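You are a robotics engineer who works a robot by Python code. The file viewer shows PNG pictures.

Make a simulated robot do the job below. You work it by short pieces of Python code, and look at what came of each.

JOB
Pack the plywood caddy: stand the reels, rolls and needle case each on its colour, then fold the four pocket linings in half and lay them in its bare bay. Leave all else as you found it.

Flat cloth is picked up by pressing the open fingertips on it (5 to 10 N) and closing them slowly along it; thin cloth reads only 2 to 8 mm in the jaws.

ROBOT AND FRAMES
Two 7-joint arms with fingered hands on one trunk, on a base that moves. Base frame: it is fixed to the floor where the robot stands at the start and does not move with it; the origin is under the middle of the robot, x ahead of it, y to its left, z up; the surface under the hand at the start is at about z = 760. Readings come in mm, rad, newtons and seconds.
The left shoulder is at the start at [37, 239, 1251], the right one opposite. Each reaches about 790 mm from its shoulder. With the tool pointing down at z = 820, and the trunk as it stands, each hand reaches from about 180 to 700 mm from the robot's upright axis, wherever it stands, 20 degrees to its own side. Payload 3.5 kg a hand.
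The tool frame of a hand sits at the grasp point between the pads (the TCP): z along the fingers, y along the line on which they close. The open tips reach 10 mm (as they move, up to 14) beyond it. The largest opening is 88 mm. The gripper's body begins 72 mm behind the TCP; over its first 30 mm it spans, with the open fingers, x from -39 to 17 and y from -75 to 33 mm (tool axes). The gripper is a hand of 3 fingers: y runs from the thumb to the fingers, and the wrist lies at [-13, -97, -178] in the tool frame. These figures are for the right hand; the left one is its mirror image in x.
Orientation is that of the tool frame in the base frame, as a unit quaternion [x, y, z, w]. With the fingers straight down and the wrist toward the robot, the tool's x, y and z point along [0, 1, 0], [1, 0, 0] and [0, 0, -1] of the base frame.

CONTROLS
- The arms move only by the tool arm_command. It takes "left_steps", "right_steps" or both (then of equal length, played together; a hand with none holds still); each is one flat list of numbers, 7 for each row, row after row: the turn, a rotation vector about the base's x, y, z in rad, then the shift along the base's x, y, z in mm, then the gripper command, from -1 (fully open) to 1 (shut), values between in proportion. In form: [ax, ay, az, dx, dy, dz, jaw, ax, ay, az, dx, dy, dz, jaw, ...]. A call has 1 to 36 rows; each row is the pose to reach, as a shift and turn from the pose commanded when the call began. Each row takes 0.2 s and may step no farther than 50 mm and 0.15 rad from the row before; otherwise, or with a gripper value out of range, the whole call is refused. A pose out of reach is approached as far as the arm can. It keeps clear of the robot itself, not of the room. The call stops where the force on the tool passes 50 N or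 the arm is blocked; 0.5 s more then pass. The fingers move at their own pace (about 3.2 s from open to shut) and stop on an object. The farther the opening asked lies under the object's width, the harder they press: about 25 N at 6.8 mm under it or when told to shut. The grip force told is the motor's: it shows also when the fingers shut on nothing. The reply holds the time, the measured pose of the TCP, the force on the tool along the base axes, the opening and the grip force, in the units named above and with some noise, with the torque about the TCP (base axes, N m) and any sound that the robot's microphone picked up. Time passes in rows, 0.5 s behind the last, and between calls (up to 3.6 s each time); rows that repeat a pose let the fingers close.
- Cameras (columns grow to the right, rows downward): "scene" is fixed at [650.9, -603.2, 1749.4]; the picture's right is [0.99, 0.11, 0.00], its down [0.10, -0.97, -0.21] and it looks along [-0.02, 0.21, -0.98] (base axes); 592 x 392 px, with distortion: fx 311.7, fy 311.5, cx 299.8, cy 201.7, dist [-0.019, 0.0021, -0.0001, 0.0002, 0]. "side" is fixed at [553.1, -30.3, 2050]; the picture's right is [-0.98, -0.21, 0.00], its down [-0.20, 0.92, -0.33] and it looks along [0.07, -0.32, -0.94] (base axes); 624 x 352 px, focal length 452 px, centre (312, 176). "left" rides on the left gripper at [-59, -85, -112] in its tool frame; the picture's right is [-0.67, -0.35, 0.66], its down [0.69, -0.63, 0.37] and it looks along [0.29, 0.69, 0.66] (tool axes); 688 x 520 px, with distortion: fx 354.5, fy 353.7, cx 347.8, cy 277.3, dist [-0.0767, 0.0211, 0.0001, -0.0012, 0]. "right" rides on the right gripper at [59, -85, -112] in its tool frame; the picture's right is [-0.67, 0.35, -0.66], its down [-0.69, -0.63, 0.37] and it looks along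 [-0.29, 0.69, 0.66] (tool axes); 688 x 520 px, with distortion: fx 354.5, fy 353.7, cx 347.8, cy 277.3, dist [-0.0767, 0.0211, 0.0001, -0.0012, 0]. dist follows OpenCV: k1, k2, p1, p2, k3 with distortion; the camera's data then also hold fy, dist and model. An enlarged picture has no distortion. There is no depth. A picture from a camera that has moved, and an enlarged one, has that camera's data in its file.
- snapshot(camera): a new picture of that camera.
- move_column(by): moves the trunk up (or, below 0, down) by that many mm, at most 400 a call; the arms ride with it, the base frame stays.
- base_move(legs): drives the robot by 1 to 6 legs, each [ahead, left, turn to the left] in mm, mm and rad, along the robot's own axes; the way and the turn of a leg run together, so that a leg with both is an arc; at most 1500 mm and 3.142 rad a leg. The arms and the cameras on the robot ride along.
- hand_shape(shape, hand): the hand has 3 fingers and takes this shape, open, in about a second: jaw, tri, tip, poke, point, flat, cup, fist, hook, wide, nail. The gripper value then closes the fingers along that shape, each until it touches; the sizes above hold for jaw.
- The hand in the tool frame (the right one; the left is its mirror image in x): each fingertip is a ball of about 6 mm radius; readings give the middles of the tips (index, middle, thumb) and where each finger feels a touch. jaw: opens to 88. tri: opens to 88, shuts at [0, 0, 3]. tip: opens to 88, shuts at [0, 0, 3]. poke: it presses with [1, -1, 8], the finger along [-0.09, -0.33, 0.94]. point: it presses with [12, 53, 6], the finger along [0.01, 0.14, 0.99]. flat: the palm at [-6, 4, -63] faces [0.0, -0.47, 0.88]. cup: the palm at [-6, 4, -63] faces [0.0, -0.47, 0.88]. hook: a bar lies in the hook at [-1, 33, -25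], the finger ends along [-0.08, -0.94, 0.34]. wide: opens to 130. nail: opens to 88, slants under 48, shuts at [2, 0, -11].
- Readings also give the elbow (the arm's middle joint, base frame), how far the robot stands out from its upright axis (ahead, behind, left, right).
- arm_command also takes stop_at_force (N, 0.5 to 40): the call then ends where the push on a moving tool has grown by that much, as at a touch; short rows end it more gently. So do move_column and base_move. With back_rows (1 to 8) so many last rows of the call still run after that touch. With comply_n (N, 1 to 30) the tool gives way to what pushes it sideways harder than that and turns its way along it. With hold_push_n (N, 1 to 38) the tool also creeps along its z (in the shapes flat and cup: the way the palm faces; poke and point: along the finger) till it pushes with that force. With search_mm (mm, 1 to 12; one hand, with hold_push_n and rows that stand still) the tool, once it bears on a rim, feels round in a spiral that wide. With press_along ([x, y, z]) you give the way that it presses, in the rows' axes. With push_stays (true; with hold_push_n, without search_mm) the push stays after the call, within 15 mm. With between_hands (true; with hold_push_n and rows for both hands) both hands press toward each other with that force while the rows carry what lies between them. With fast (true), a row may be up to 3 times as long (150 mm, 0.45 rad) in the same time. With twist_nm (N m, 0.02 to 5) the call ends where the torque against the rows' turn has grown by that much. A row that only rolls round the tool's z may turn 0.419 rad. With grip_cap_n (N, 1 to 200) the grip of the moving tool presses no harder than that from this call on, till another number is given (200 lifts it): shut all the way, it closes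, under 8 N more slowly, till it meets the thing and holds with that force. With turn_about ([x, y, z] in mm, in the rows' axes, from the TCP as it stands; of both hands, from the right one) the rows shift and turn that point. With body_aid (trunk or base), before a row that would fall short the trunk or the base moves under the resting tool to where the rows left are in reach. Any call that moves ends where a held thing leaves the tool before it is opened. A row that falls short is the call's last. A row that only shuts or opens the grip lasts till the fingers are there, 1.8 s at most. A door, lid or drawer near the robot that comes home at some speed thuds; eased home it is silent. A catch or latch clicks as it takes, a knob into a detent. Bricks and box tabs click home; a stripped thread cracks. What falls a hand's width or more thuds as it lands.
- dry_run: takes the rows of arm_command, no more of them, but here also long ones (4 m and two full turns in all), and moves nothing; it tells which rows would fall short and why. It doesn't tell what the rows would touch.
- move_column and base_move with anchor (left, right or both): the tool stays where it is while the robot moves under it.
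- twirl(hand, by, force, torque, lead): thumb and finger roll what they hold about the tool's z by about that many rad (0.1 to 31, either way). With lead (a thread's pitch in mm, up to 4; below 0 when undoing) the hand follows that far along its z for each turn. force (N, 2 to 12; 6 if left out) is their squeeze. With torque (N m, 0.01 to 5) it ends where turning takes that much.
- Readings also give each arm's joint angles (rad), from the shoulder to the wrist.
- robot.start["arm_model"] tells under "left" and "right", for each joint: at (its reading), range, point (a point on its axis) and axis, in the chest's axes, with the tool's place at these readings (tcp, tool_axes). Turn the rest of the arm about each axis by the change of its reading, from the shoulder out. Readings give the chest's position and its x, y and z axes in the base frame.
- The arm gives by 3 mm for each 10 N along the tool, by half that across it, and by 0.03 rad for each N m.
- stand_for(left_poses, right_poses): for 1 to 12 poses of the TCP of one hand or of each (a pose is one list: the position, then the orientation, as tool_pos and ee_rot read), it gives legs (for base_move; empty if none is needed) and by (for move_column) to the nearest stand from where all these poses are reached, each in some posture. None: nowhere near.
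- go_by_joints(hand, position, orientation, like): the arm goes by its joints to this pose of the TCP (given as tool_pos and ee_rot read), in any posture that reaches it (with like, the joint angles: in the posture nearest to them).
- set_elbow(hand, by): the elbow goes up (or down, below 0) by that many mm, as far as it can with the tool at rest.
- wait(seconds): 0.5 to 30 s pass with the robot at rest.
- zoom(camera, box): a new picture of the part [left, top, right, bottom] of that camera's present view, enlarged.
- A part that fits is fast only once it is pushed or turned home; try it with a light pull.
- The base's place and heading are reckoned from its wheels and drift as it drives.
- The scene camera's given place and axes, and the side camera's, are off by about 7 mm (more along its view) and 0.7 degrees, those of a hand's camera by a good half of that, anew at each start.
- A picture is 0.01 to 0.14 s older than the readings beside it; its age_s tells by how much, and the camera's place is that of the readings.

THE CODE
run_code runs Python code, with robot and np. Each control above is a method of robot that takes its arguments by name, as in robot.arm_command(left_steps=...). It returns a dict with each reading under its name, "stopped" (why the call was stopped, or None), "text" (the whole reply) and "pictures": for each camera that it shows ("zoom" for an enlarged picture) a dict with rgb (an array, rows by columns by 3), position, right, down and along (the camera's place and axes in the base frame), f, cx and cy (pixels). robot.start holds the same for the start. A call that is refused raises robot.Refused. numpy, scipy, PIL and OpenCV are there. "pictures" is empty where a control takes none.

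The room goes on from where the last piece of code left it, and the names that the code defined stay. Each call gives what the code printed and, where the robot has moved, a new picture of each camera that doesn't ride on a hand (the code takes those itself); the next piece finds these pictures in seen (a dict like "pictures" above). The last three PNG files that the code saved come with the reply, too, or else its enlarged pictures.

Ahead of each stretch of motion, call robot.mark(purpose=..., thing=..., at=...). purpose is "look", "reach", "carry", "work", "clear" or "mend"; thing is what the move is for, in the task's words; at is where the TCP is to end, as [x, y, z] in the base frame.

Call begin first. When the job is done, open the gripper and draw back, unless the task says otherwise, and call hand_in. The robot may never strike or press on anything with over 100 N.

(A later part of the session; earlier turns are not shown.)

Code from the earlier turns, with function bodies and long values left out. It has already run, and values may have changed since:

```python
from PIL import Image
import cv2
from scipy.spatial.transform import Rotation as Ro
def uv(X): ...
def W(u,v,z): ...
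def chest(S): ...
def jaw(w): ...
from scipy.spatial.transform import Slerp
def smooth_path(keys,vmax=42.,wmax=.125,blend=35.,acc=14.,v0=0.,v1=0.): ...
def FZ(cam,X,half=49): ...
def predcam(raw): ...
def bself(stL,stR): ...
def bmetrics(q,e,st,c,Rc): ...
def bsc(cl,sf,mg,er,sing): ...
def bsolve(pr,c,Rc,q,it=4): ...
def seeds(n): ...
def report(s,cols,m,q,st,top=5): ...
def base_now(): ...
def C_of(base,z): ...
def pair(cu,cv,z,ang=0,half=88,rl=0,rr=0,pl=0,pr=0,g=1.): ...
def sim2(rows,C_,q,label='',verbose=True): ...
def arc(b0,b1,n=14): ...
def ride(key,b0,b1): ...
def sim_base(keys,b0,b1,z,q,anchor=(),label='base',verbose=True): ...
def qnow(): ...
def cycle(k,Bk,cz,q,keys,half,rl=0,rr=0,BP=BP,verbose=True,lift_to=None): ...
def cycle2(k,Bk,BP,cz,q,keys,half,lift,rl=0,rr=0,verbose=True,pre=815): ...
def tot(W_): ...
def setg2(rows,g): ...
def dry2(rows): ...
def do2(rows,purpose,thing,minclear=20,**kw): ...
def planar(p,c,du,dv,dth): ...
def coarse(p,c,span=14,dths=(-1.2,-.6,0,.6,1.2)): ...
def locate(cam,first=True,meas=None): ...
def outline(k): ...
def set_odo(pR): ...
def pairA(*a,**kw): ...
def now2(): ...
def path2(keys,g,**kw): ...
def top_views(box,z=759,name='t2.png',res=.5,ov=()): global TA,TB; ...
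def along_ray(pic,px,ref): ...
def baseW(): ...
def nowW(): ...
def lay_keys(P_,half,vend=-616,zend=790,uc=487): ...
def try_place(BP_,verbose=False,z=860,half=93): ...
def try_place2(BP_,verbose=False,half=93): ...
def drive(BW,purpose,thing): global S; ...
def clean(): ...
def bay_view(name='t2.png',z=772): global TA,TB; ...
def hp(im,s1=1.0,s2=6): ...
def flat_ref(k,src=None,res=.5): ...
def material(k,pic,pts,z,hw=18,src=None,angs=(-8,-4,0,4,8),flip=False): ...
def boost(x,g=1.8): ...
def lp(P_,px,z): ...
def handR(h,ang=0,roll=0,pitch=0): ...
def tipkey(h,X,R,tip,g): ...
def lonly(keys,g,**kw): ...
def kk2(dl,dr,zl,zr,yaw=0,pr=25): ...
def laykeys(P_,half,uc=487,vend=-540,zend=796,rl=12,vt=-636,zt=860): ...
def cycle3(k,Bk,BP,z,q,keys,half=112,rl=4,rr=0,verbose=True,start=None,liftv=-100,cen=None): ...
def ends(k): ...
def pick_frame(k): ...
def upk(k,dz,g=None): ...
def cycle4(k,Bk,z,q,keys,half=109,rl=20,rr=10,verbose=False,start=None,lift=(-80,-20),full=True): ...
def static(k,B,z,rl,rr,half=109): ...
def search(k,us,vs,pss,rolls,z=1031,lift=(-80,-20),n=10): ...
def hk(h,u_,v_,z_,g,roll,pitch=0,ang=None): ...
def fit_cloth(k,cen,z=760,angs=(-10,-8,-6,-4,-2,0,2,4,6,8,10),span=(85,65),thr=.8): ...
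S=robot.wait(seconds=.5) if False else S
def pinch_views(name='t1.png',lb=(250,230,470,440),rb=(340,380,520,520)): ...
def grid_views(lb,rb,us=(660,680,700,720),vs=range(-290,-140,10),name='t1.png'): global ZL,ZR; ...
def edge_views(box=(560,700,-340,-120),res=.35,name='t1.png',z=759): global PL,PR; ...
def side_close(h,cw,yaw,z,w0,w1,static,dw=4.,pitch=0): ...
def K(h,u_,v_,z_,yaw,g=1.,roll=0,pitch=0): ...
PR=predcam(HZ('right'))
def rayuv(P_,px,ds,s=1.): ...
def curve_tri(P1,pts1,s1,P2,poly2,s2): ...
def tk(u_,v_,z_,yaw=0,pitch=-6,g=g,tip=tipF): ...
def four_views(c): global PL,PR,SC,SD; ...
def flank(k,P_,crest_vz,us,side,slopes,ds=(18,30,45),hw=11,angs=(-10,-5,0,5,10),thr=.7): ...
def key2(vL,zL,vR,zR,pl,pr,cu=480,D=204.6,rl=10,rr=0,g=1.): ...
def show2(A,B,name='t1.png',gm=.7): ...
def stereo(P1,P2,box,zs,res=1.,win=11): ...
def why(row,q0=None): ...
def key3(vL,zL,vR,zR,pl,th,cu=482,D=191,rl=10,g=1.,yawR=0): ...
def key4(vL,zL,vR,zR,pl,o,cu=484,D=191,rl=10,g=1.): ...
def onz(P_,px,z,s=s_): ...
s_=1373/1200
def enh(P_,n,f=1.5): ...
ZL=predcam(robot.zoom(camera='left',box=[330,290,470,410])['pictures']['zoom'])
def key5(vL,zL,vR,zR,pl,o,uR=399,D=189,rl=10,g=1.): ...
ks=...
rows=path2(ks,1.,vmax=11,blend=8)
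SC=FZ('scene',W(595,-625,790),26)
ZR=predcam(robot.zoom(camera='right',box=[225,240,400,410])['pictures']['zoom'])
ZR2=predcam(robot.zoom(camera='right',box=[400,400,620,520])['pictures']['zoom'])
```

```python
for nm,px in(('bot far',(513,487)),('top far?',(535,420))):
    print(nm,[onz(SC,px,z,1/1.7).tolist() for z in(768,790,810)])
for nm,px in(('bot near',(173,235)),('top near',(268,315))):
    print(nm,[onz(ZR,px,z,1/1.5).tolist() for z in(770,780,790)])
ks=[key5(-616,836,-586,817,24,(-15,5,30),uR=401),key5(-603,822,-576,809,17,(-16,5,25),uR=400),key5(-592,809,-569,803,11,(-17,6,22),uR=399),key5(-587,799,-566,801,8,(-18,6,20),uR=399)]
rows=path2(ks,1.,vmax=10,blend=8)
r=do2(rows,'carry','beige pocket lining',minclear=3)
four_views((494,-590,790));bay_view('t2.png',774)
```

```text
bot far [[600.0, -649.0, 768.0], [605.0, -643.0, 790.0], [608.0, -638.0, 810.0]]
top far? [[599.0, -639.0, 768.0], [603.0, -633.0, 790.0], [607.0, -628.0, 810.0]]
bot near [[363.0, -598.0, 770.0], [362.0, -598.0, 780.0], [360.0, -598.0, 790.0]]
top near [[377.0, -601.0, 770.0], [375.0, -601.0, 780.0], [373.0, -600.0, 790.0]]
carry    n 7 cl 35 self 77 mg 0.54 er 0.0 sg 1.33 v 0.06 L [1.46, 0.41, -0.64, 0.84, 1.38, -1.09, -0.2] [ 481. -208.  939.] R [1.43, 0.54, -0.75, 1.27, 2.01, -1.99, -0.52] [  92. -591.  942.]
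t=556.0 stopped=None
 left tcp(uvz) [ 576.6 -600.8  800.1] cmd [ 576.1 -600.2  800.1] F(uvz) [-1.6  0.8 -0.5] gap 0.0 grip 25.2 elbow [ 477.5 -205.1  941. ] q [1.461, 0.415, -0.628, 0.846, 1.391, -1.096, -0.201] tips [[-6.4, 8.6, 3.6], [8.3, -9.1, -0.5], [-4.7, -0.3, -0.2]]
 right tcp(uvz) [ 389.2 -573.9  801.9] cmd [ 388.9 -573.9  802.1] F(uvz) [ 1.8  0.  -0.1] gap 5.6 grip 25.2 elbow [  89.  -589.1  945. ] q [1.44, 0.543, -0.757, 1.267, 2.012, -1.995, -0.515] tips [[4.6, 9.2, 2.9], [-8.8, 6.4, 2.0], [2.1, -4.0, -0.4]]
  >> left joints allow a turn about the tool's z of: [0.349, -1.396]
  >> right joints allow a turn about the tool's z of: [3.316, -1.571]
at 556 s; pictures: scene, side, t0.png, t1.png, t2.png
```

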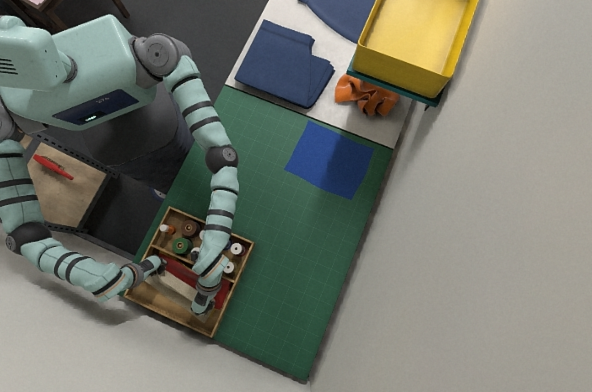

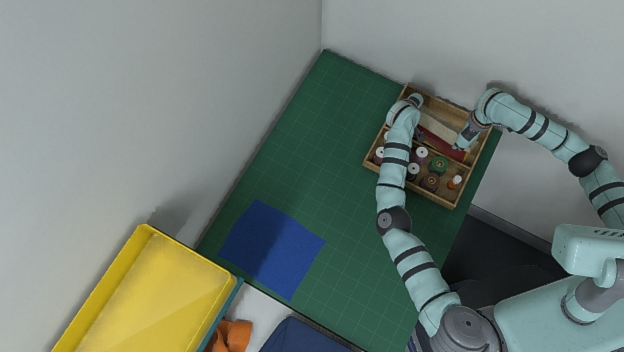

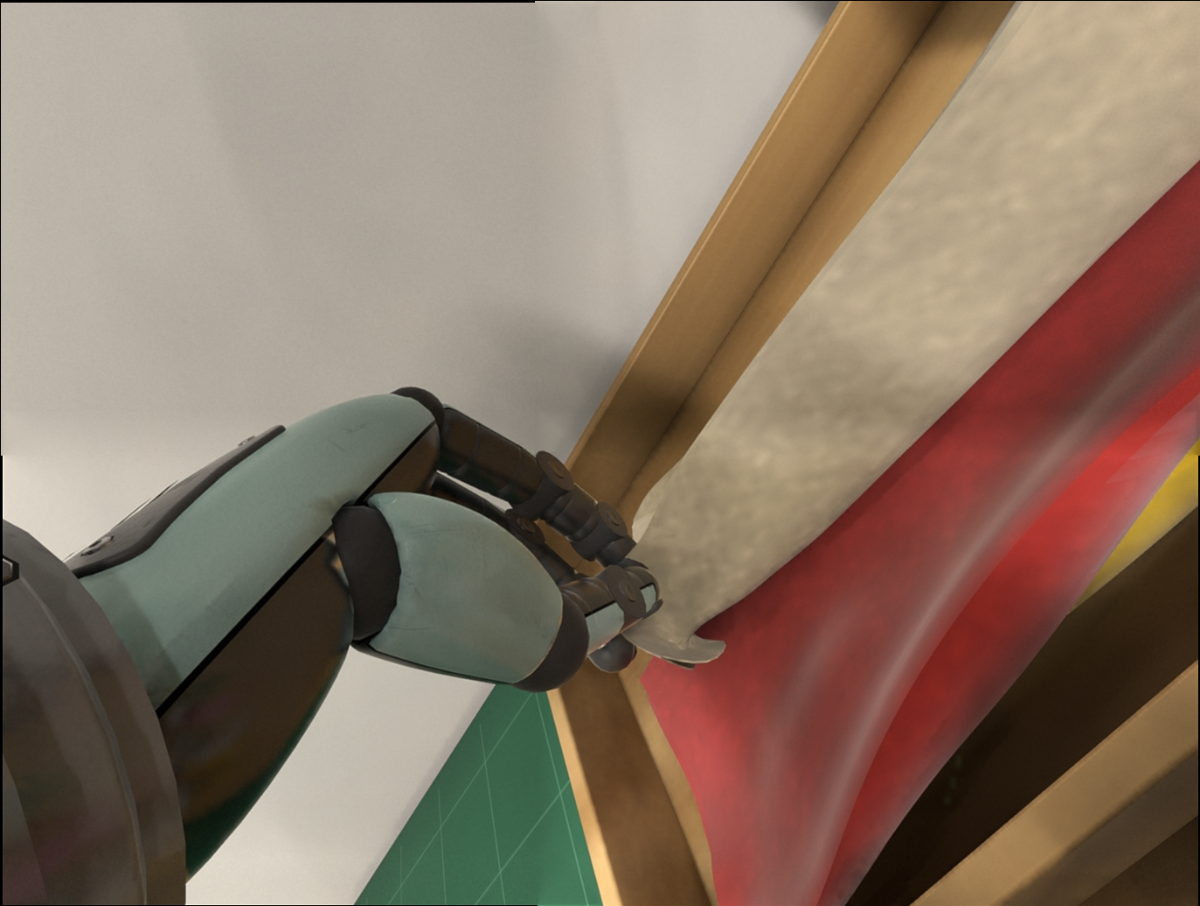

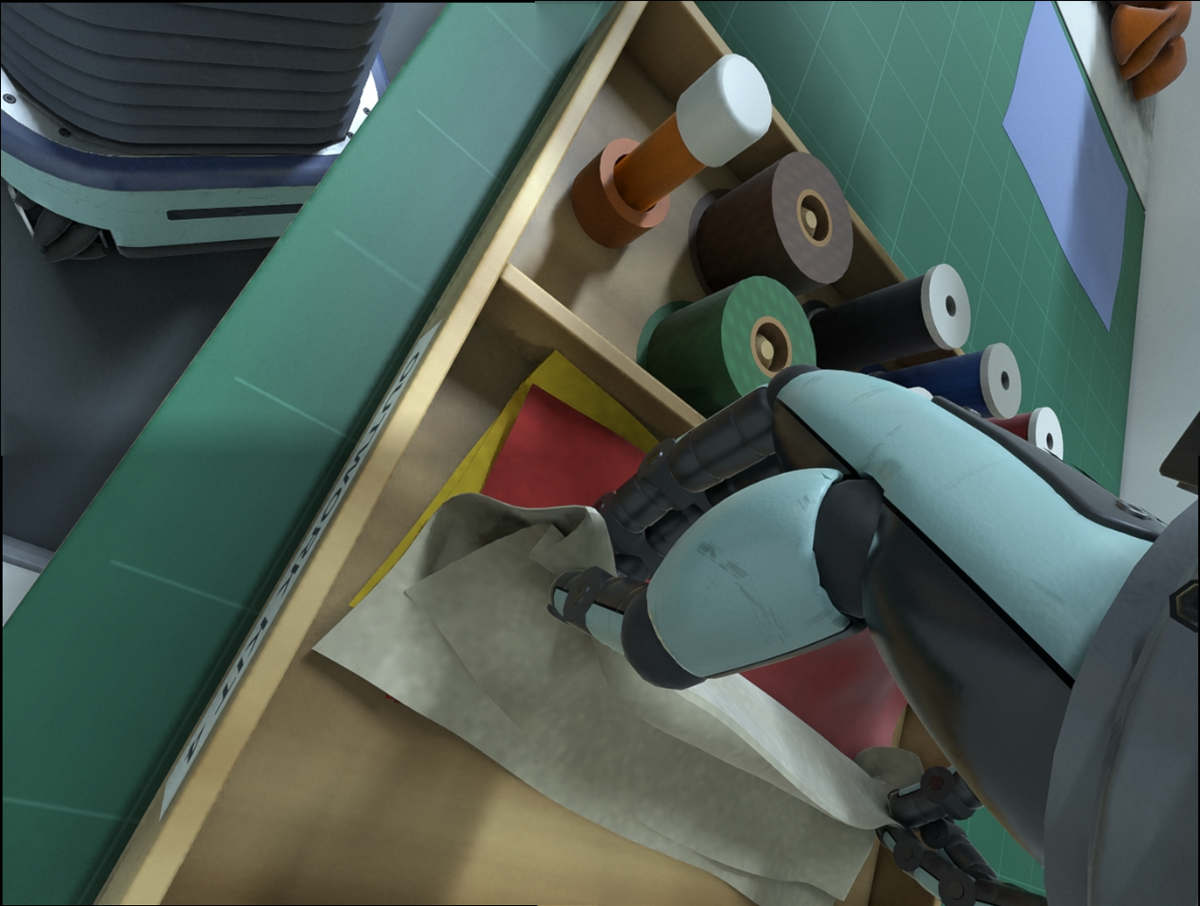

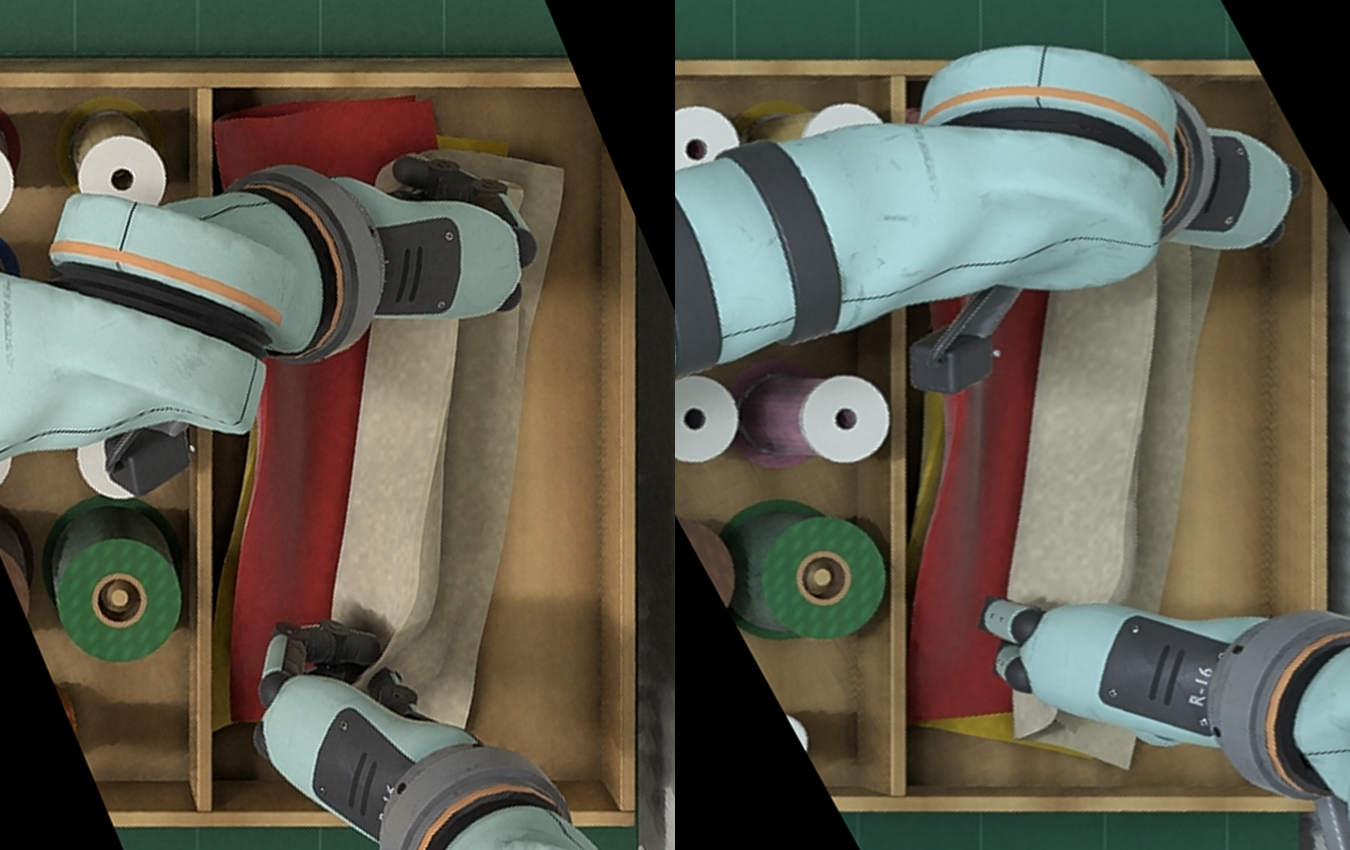

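```python
ks=[key5(-594,797,-578,800,11,(-18,6,24),uR=399,D=188),key5(-601,794,-586,798,14,(-18,6,28),uR=400,D=186)]
rows=path2(ks,1.,vmax=8,blend=5)
r=do2(rows,'work','beige pocket lining',minclear=3)
four_views((494,-590,790));bay_view('t2.png',774)
```

```text
work     n 3 cl 25 self 72 mg 0.55 er 0.0 sg 1.33 v 0.06 L [1.42, 0.39, -0.62, 0.85, 1.33, -0.94, -0.23] [ 477. -205.  927.] R [1.47, 0.53, -0.81, 1.23, 1.93, -2.03, -0.52] [ 100. -589.  950.]
t=556.9 stopped=None
 left tcp(uvz) [ 574.8 -614.8  795.4] cmd [ 574.2 -614.2  795.1] F(uvz) [-0.5  1.   0.3] gap 0.0 grip 25.3 elbow [ 473.8 -203.1  929. ] q [1.424, 0.4, -0.616, 0.857, 1.332, -0.956, -0.223] tips [[-6.4, 8.6, 3.6], [8.3, -9.1, -0.5], [-5.0, -0.8, -0.5]]
 right tcp(uvz) [ 389.3 -594.   798.9] cmd [ 389.4 -593.9  799.1] F(uvz) [0.4 0.3 1.1] gap 5.6 grip 24.8 elbow [  97.  -587.8  953. ] q [1.477, 0.532, -0.81, 1.234, 1.941, -2.028, -0.51] tips [[4.6, 9.2, 2.9], [-8.8, 6.4, 2.0], [2.1, -4.0, -0.4]]
  >> left joints allow a turn about the tool's z of: [0.349, -1.396]
  >> right joints allow a turn about the tool's z of: [3.316, -1.047]
at 557 s; pictures: scene, side, t0.png, t1.png, t2.png
```

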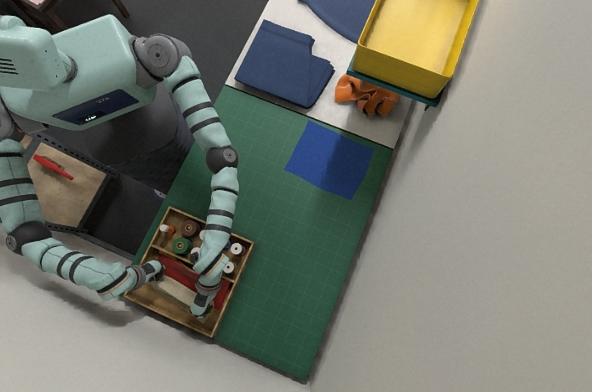

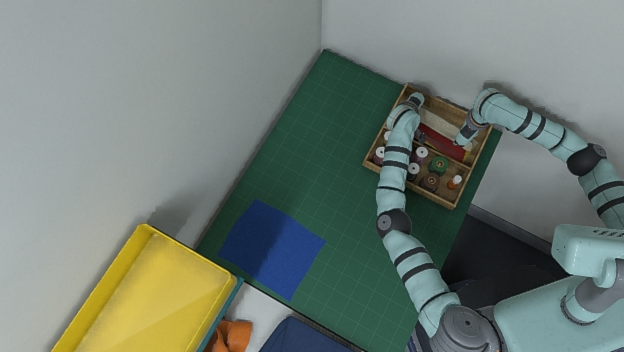

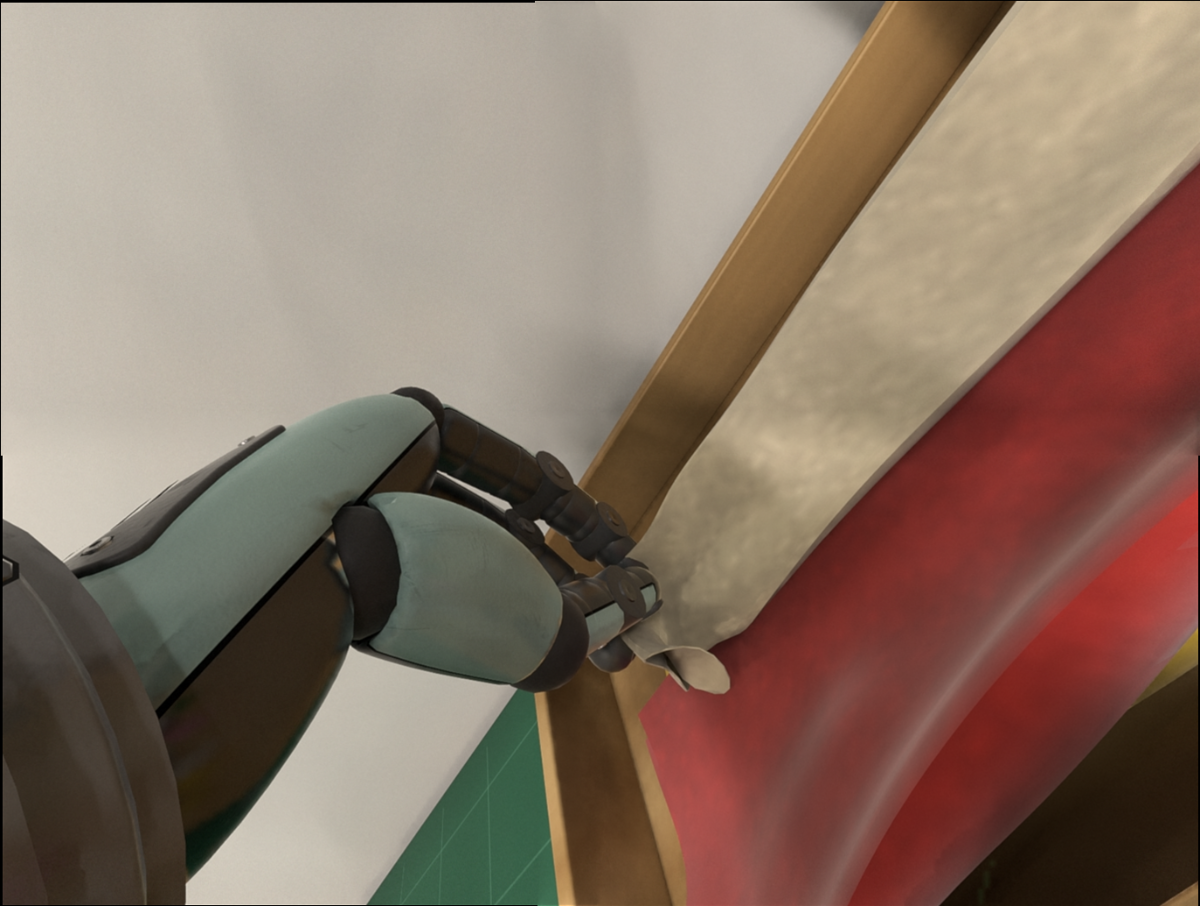

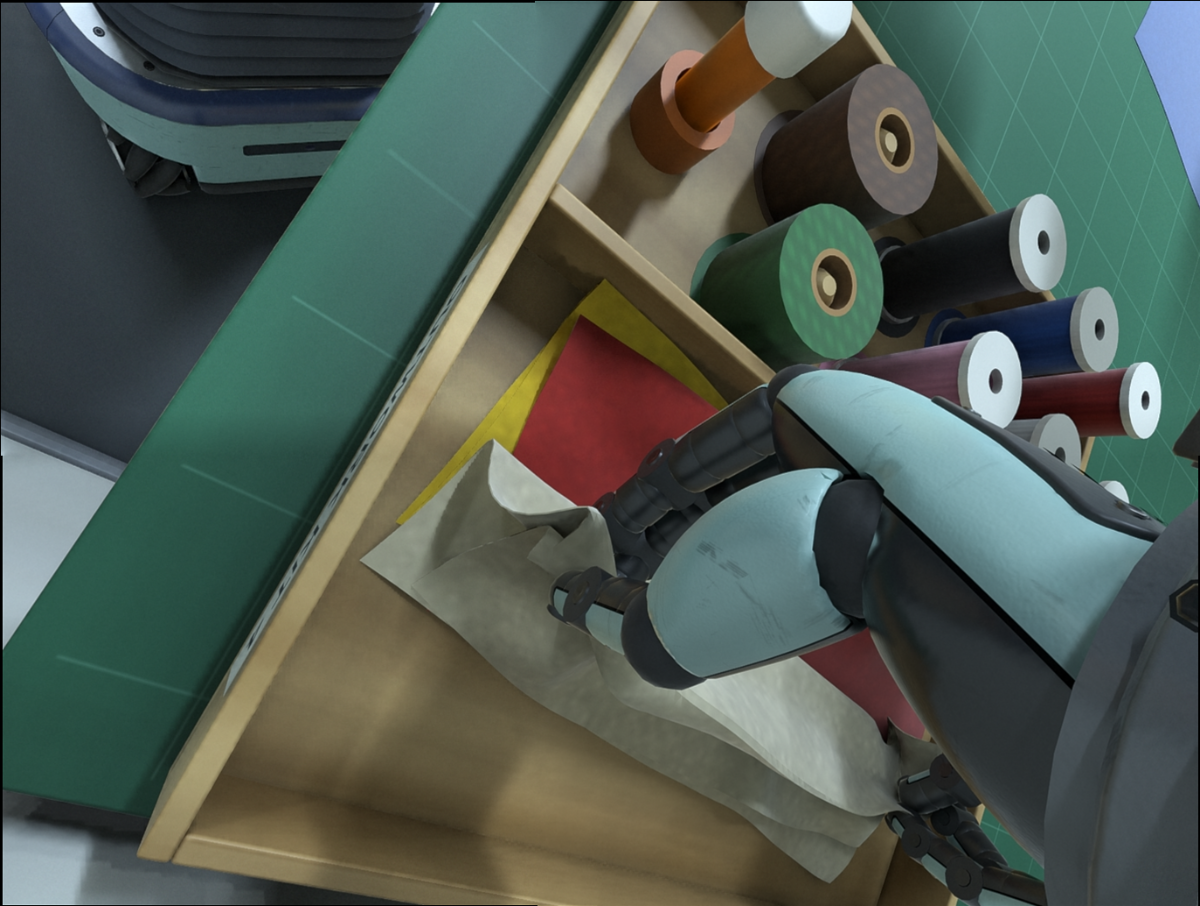

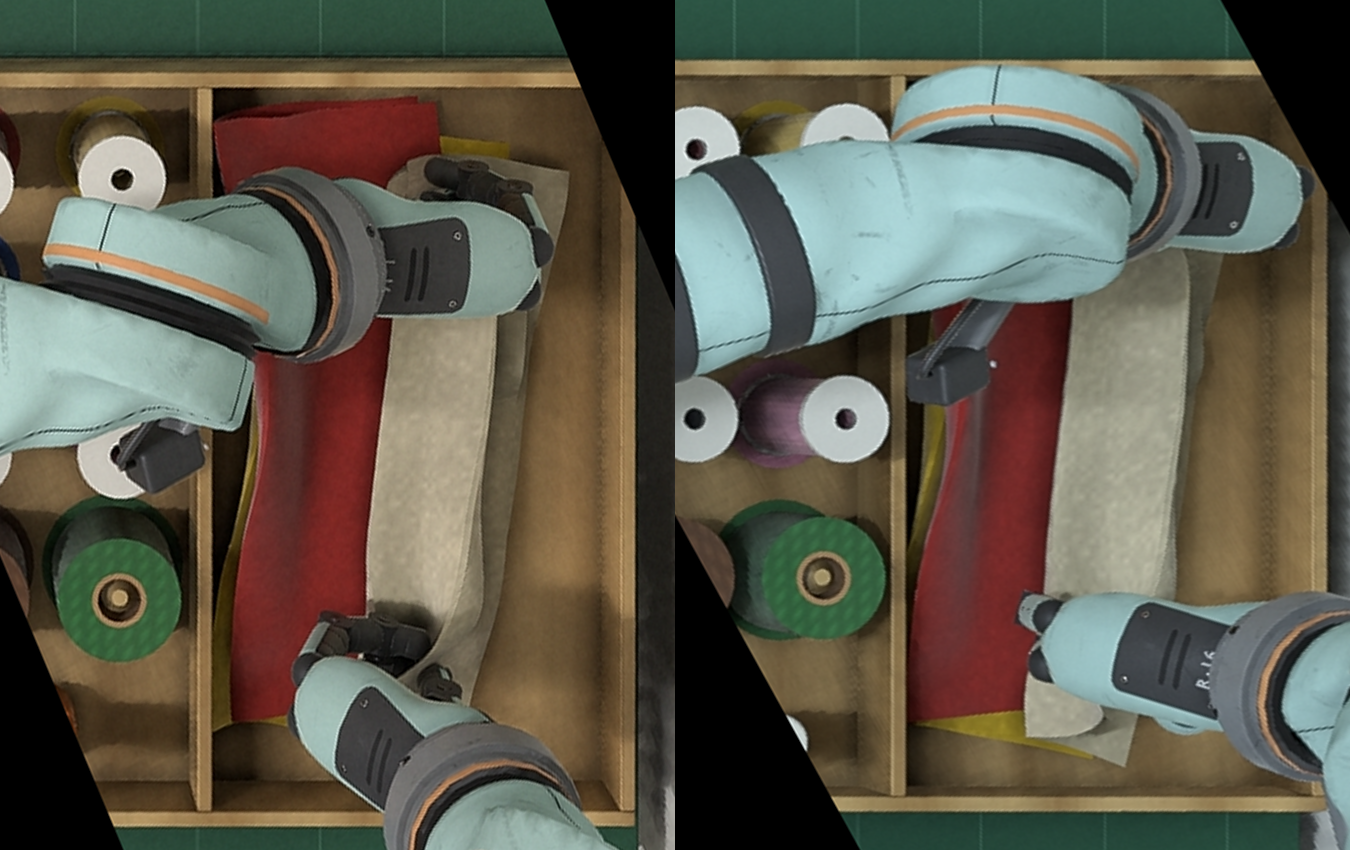

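```python
L0,R0=now2()
L1=K('left',586,-588,796,-5,1.,10,9);L2=K('left',586,-586,795,-5,jaw(26),10,7)
R1=(R0[0],R0[1],jaw(22));R2=K('right',400,-580,796,-18,jaw(24),6,24)
rows=[]
def lerpk(a,b,t):
    return (a[0]+(b[0]-a[0])*t,Slerp([0,1],Ro.from_matrix([a[1],b[1]]))(t).as_matrix(),a[2]+(b[2]-a[2])*t)
for t in(.25,.5,.75,1): rows.append([lerpk(L0,L1,t),R1])
for t in(.2,.4,.6,.8,1): rows.append([lerpk(L1,L2,t)[:2]+(jaw(26),),lerpk(R1,R2,t)])
r=do2(rows,'clear','beige pocket lining',minclear=3)
four_views((494,-590,790));bay_view('t2.png',778)
```

```text
clear    n 9 cl 28 self 73 mg 0.54 er 0.0 sg 1.33 v 0.03 L [1.46, 0.41, -0.65, 0.84, 1.35, -1.1, -0.15] [ 479. -208.  938.] R [1.45, 0.54, -0.78, 1.23, 1.96, -2.0, -0.54] [  96. -590.  946.]
t=559.1 stopped=None
 left tcp(uvz) [ 575.8 -599.8  795.8] cmd [ 575.3 -599.2  796.1] F(uvz) [-0.5  0.5 -0.6] gap 25.5 grip 0.0 elbow [ 476.5 -205.4  940. ] q [1.459, 0.412, -0.646, 0.855, 1.349, -1.103, -0.14] tips [[-5.0, 18.6, 4.4], [8.4, 19.0, 2.9], [-0.8, -20.4, 1.7]]
 right tcp(uvz) [ 389.3 -588.4  797.2] cmd [ 389.5 -587.9  797.1] F(uvz) [-0.3  0.4  0.1] gap 24.8 grip 0.0 elbow [  92.9 -588.   948. ] q [1.456, 0.538, -0.784, 1.237, 1.965, -2.005, -0.531] tips [[5.1, 18.0, 3.0], [-8.9, 18.5, 3.0], [0.4, -18.2, 1.8]]
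  >> left joints allow a turn about the tool's z of: [0.349, -1.396]
  >> right joints allow a turn about the tool's z of: [3.316, -1.222]
at 559 s; pictures: scene, side, t0.png, t1.png, t2.png
```

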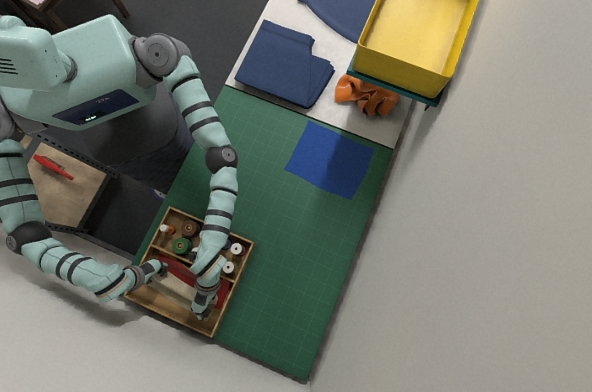

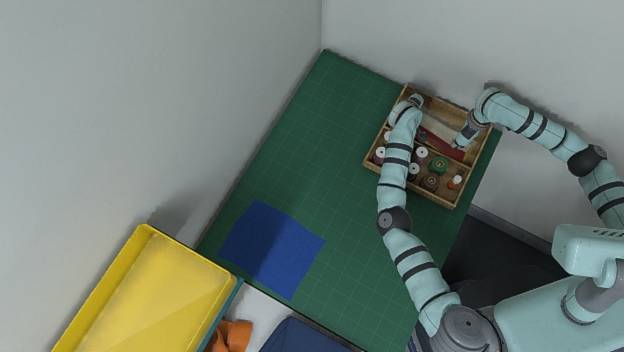

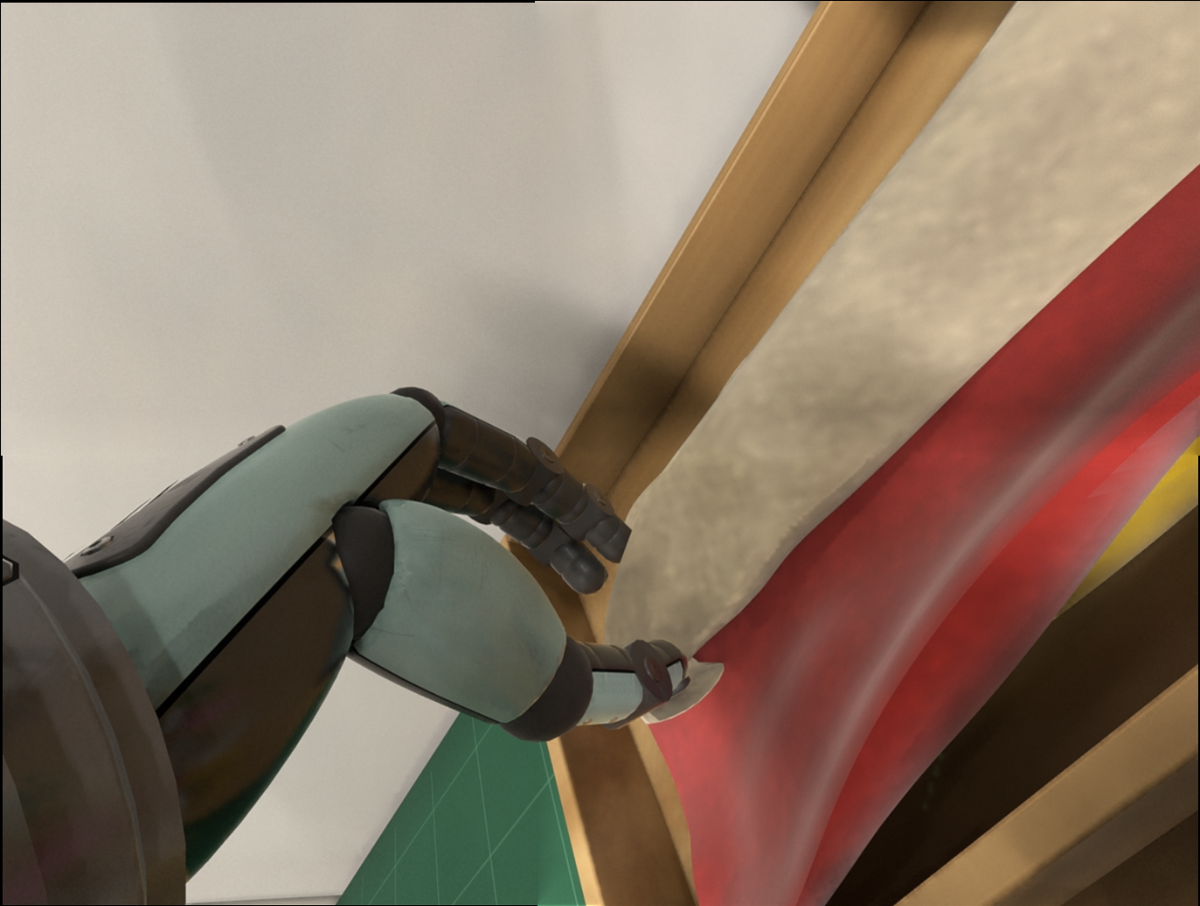

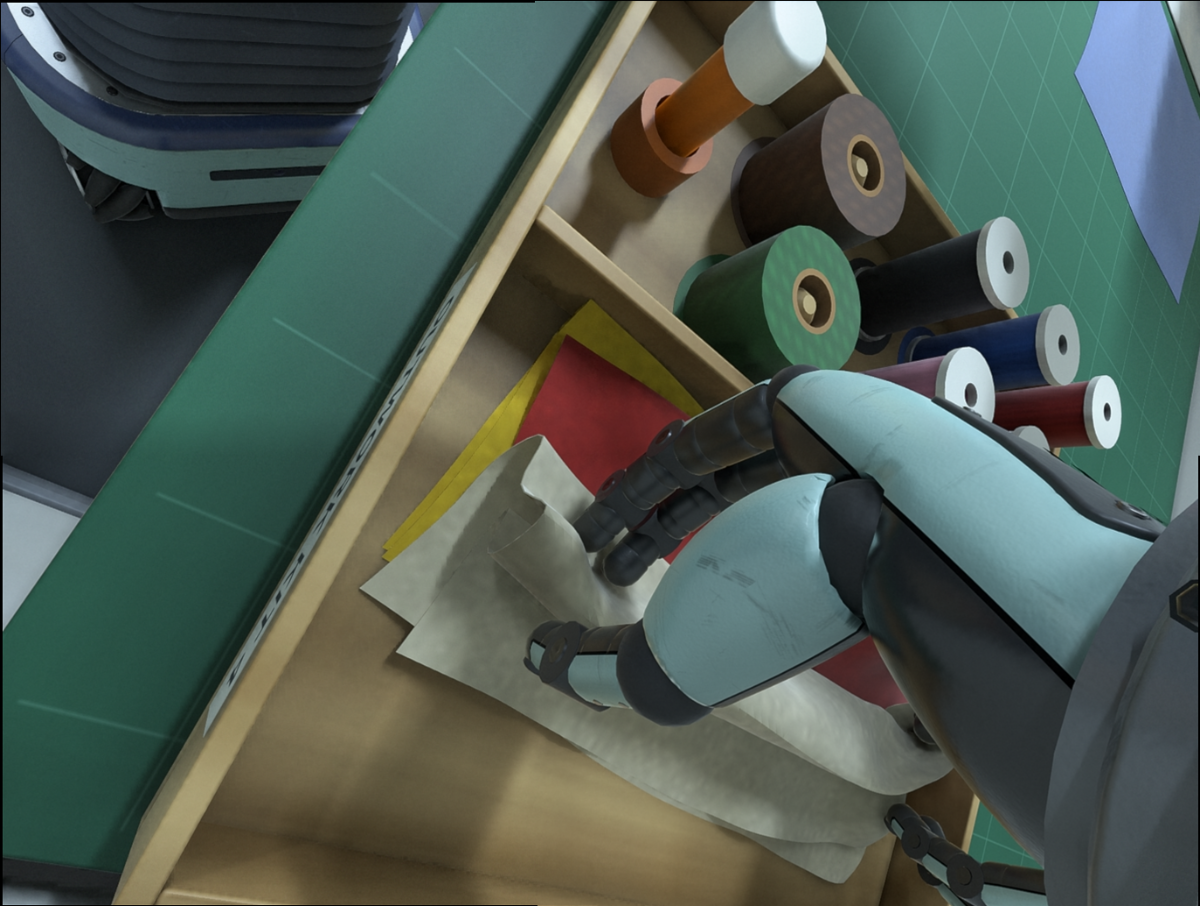

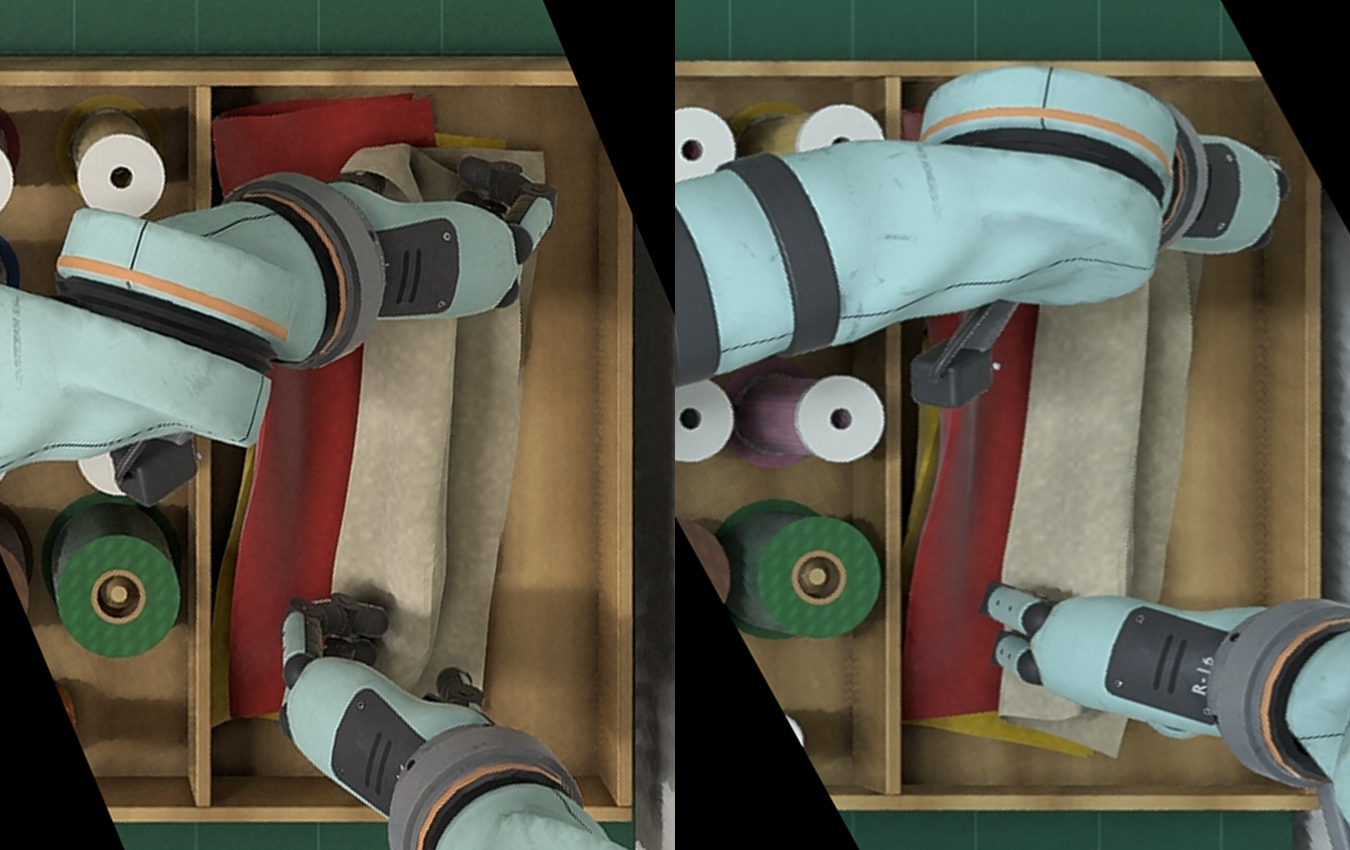

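```python
ks=[[K('left',586,-577,791,-5,jaw(26),10,0),K('right',400,-569,795,-18,jaw(24),6,20)],
    [K('left',586,-558,792,-5,jaw(26),10,-5),K('right',400,-556,794,-18,jaw(22),6,15)],
    [K('left',586,-542,793,-5,jaw(26),10,-8),K('right',400,-546,793,-18,jaw(18),6,12)]]
rows=smooth_path([now2()]+ks,vmax=7,blend=5)
q,w=sim2(rows,chest(S),qnow(),'t');why(rows[-1],q)
r=do2(rows,'work','beige pocket lining',minclear=3,stop_at_force=8)
four_views((494,-570,790));bay_view('t2.png',778)
```

```text
t        n 7 cl 28 self 74 mg 0.47 er 0.0 sg 1.33 v 0.06 L [1.51, 0.44, -0.71, 0.87, 1.42, -1.42, 0.02] [ 485. -208.  953.] R [1.38, 0.54, -0.7, 1.28, 2.05, -1.93, -0.56] [  85. -589.  927.]
left [(12, 8, 61, [507.0, -470.0, 912.0]), (10, 8, 65, [571.0, -510.0, 936.0]), (11, 8, 65, [570.0, -517.0, 926.0]), (11, 2, 89, [570.0, -517.0, 926.0])]
right [(9, 3, 29, [366.0, -606.0, 988.0]), (8, 3, 42, [309.0, -603.0, 976.0]), (7, 3, 45, [253.0, -600.0, 964.0]), (4, 3, 46, [85.0, -589.0, 927.0])]
work     n 7 cl 28 self 74 mg 0.47 er 0.0 sg 1.33 v 0.06 L [1.51, 0.44, -0.71, 0.87, 1.42, -1.42, 0.02] [ 485. -208.  953.] R [1.38, 0.54, -0.7, 1.28, 2.05, -1.93, -0.56] [  85. -589.  927.]
t=560.5 stopped=stopped in row 4 (right hand): the held thing left the tool; the commanded pose is now the measured one
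 left tcp(uvz) [ 576.6 -577.1  792.4] cmd [ 576.6 -577.1  792.4] F(uvz) [0.2 0.2 1. ] gap 25.5 grip 0.0 elbow [ 474.  -214.5  955. ] q [1.517, 0.405, -0.682, 0.806, 1.395, -1.312, -0.061] tips [[-5.0, 18.6, 4.4], [8.4, 19.0, 2.9], [-0.8, -20.4, 1.7]]
 right tcp(uvz) [ 389.8 -567.9  795.8] cmd [ 389.8 -567.9  795.8] F(uvz) [-0.3 -0.6 -0.9] gap 19.9 grip 0.0 elbow [  84.9 -589.3  937. ] q [1.41, 0.541, -0.731, 1.267, 2.023, -1.96, -0.55] tips [[4.9, 14.5, 2.9], [-8.4, 14.8, 2.7], [0.2, -13.2, 2.3]]
  >> left joints allow a turn about the tool's z of: [0.175, -1.396]
  >> right joints allow a turn about the tool's z of: [3.142, -1.571]
  >> stopped in row 4 (right hand): the held thing left the tool; the commanded pose is now the measured one
at 561 s; pictures: scene, side, t0.png, t1.png, t2.png
```

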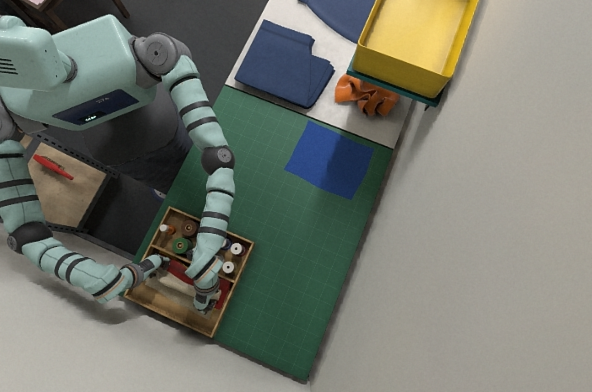

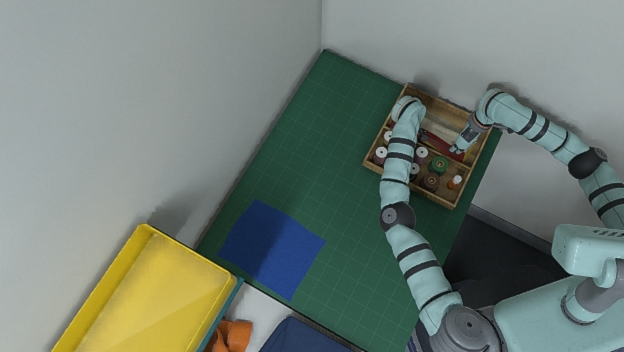

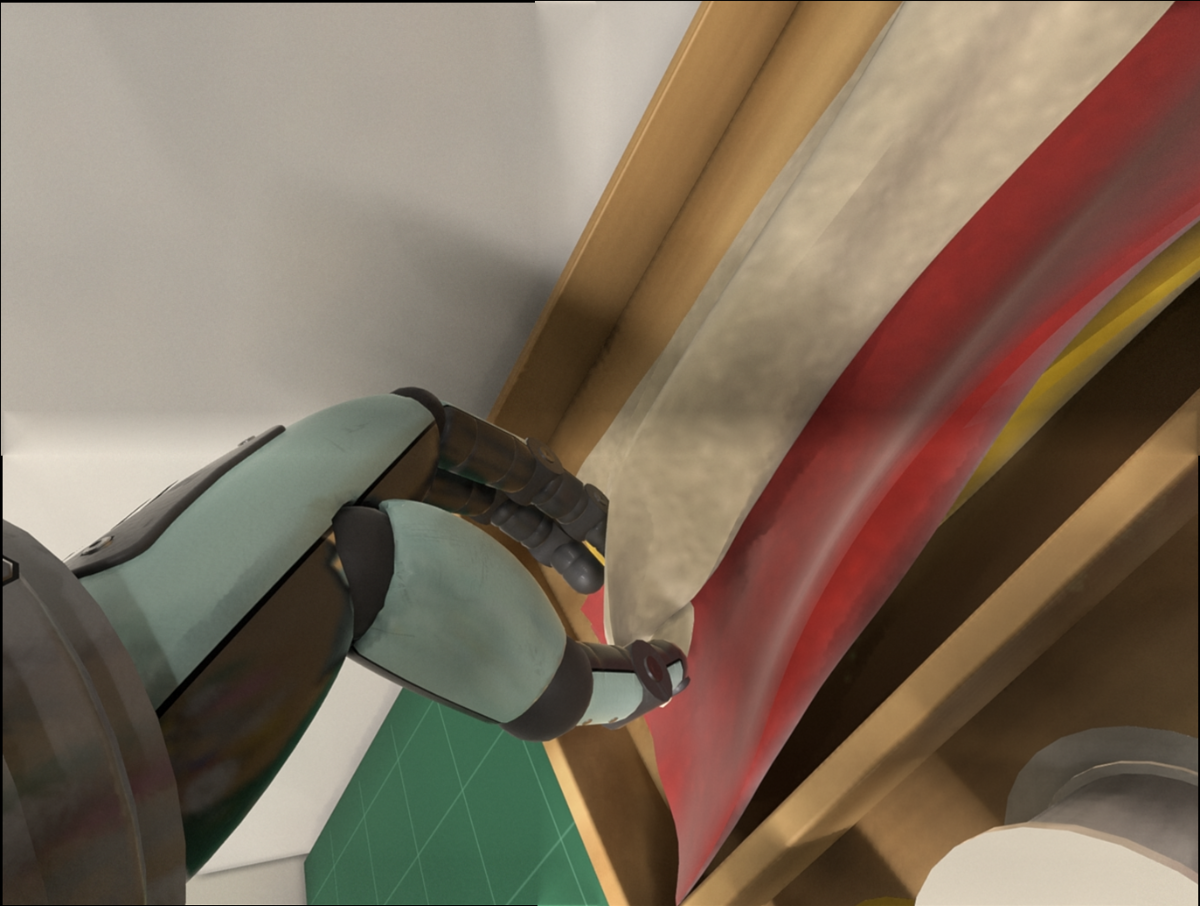

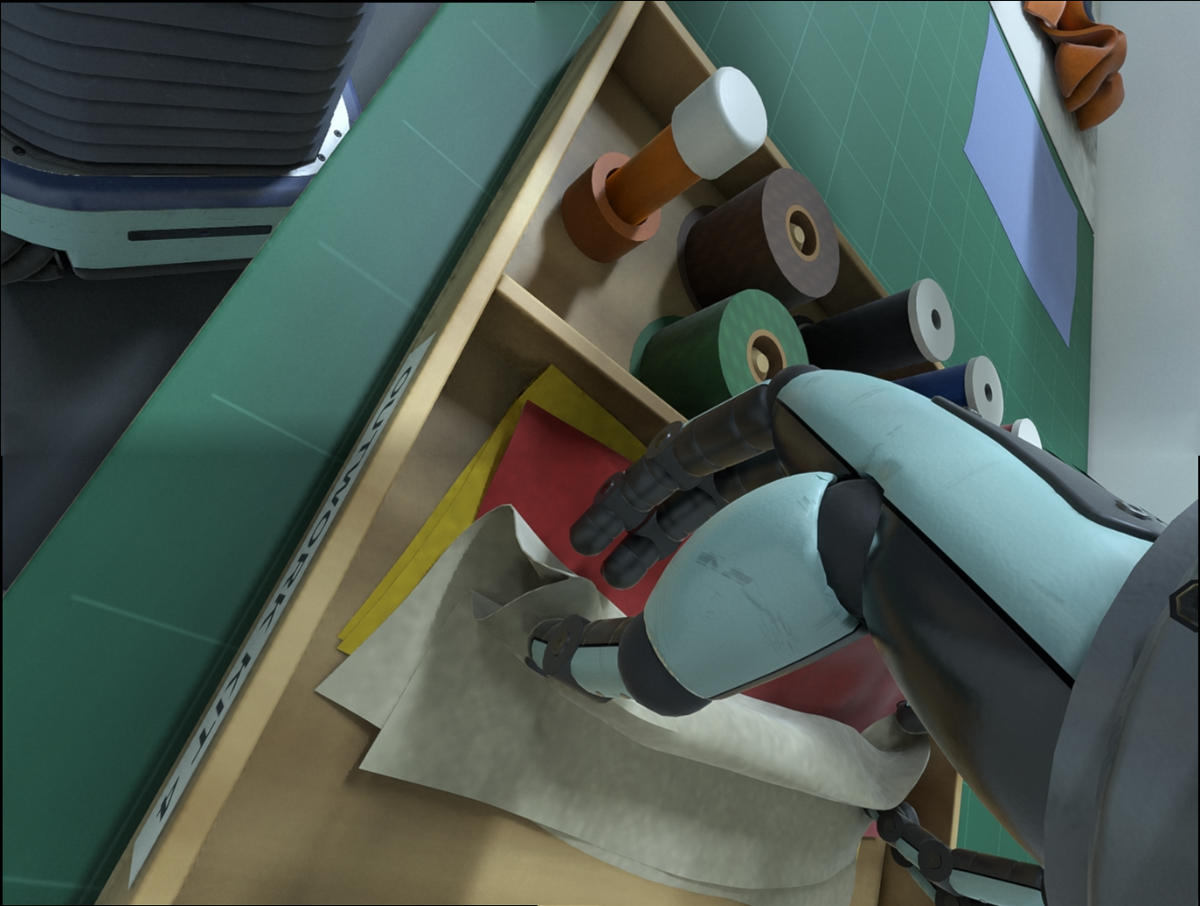

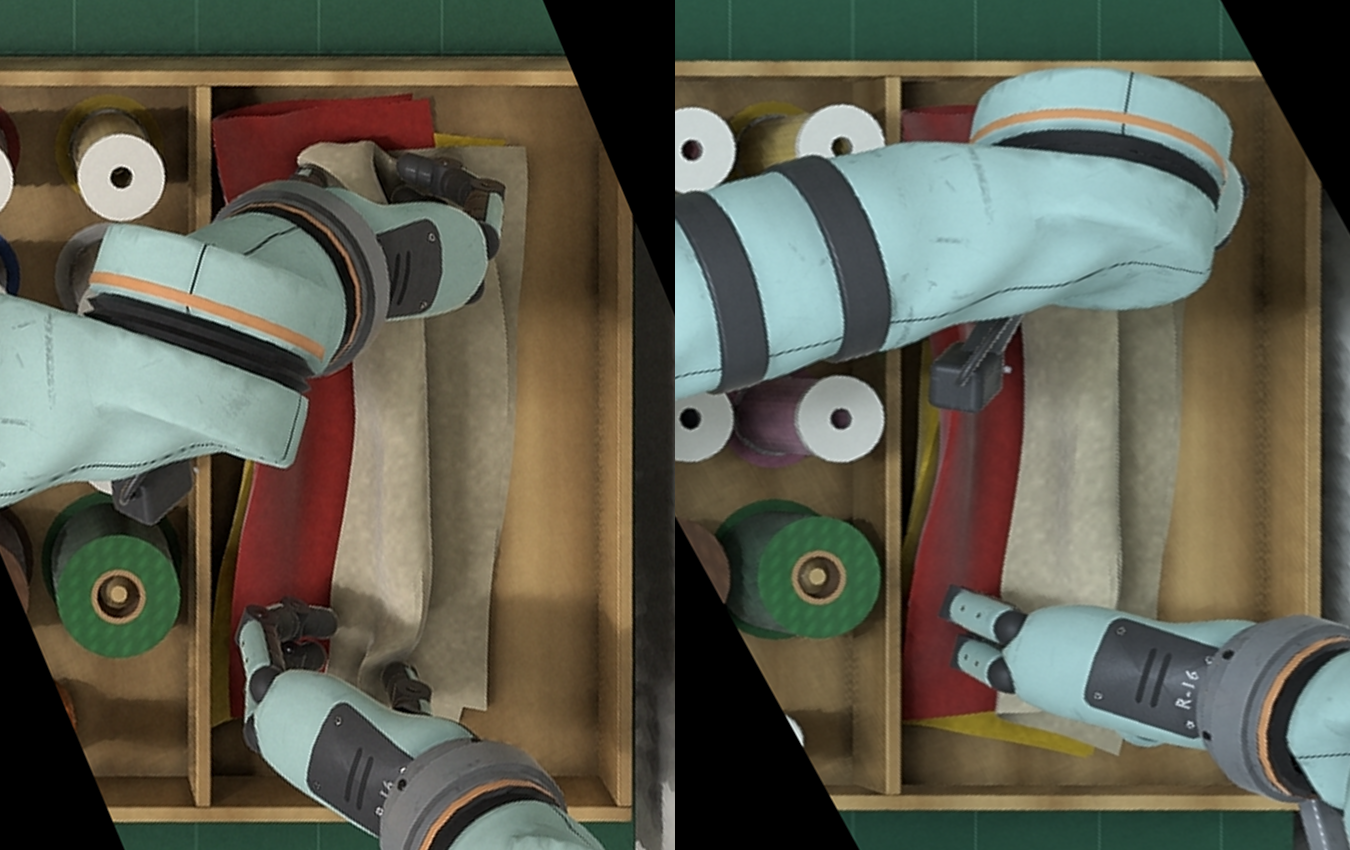

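```python
ks=[[K('left',586,-552,792,-5,jaw(26),10,-6),K('right',400,-552,794,-18,jaw(18),6,14)],
    [K('left',586,-538,793,-5,jaw(26),10,-8),K('right',400,-543,793,-18,jaw(14),6,11)]]
rows=smooth_path([now2()]+ks,vmax=6,blend=5)
r=do2(rows,'work','beige pocket lining',minclear=3,stop_at_force=8)
four_views((494,-570,790));bay_view('t2.png',778)
```

```text
work     n 5 cl 28 self 78 mg 0.51 er 0.0 sg 1.33 v 0.03 L [1.49, 0.45, -0.7, 0.91, 1.42, -1.43, 0.03] [ 488. -204.  950.] R [1.37, 0.54, -0.7, 1.28, 2.05, -1.93, -0.57] [  84. -589.  925.]
t=562.5 stopped=None
 left tcp(uvz) [ 576.8 -550.8  794.1] cmd [ 576.7 -551.2  794.1] F(uvz) [-0.2 -1.  -0.4] gap 25.5 grip 0.0 elbow [ 486.2 -199.4  951. ] q [1.485, 0.463, -0.695, 0.927, 1.428, -1.443, 0.04] tips [[-5.0, 18.6, 4.4], [8.4, 19.0, 2.9], [-0.8, -20.4, 1.7]]
 right tcp(uvz) [ 390.3 -550.6  793.8] cmd [ 390.6 -550.9  794.1] F(uvz) [-0.2 -1.1  0.4] gap 14.0 grip 0.0 elbow [  80.5 -588.5  927. ] q [1.375, 0.536, -0.703, 1.293, 2.056, -1.925, -0.553] tips [[4.7, 13.3, 4.5], [-9.3, 12.9, 3.2], [0.2, -13.2, 2.3]]
  >> left joints allow a turn about the tool's z of: [0.349, -1.396]
  >> right joints allow a turn about the tool's z of: [3.142, -1.571]
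at 562 s; pictures: scene, side, t0.png, t1.png, t2.png
```

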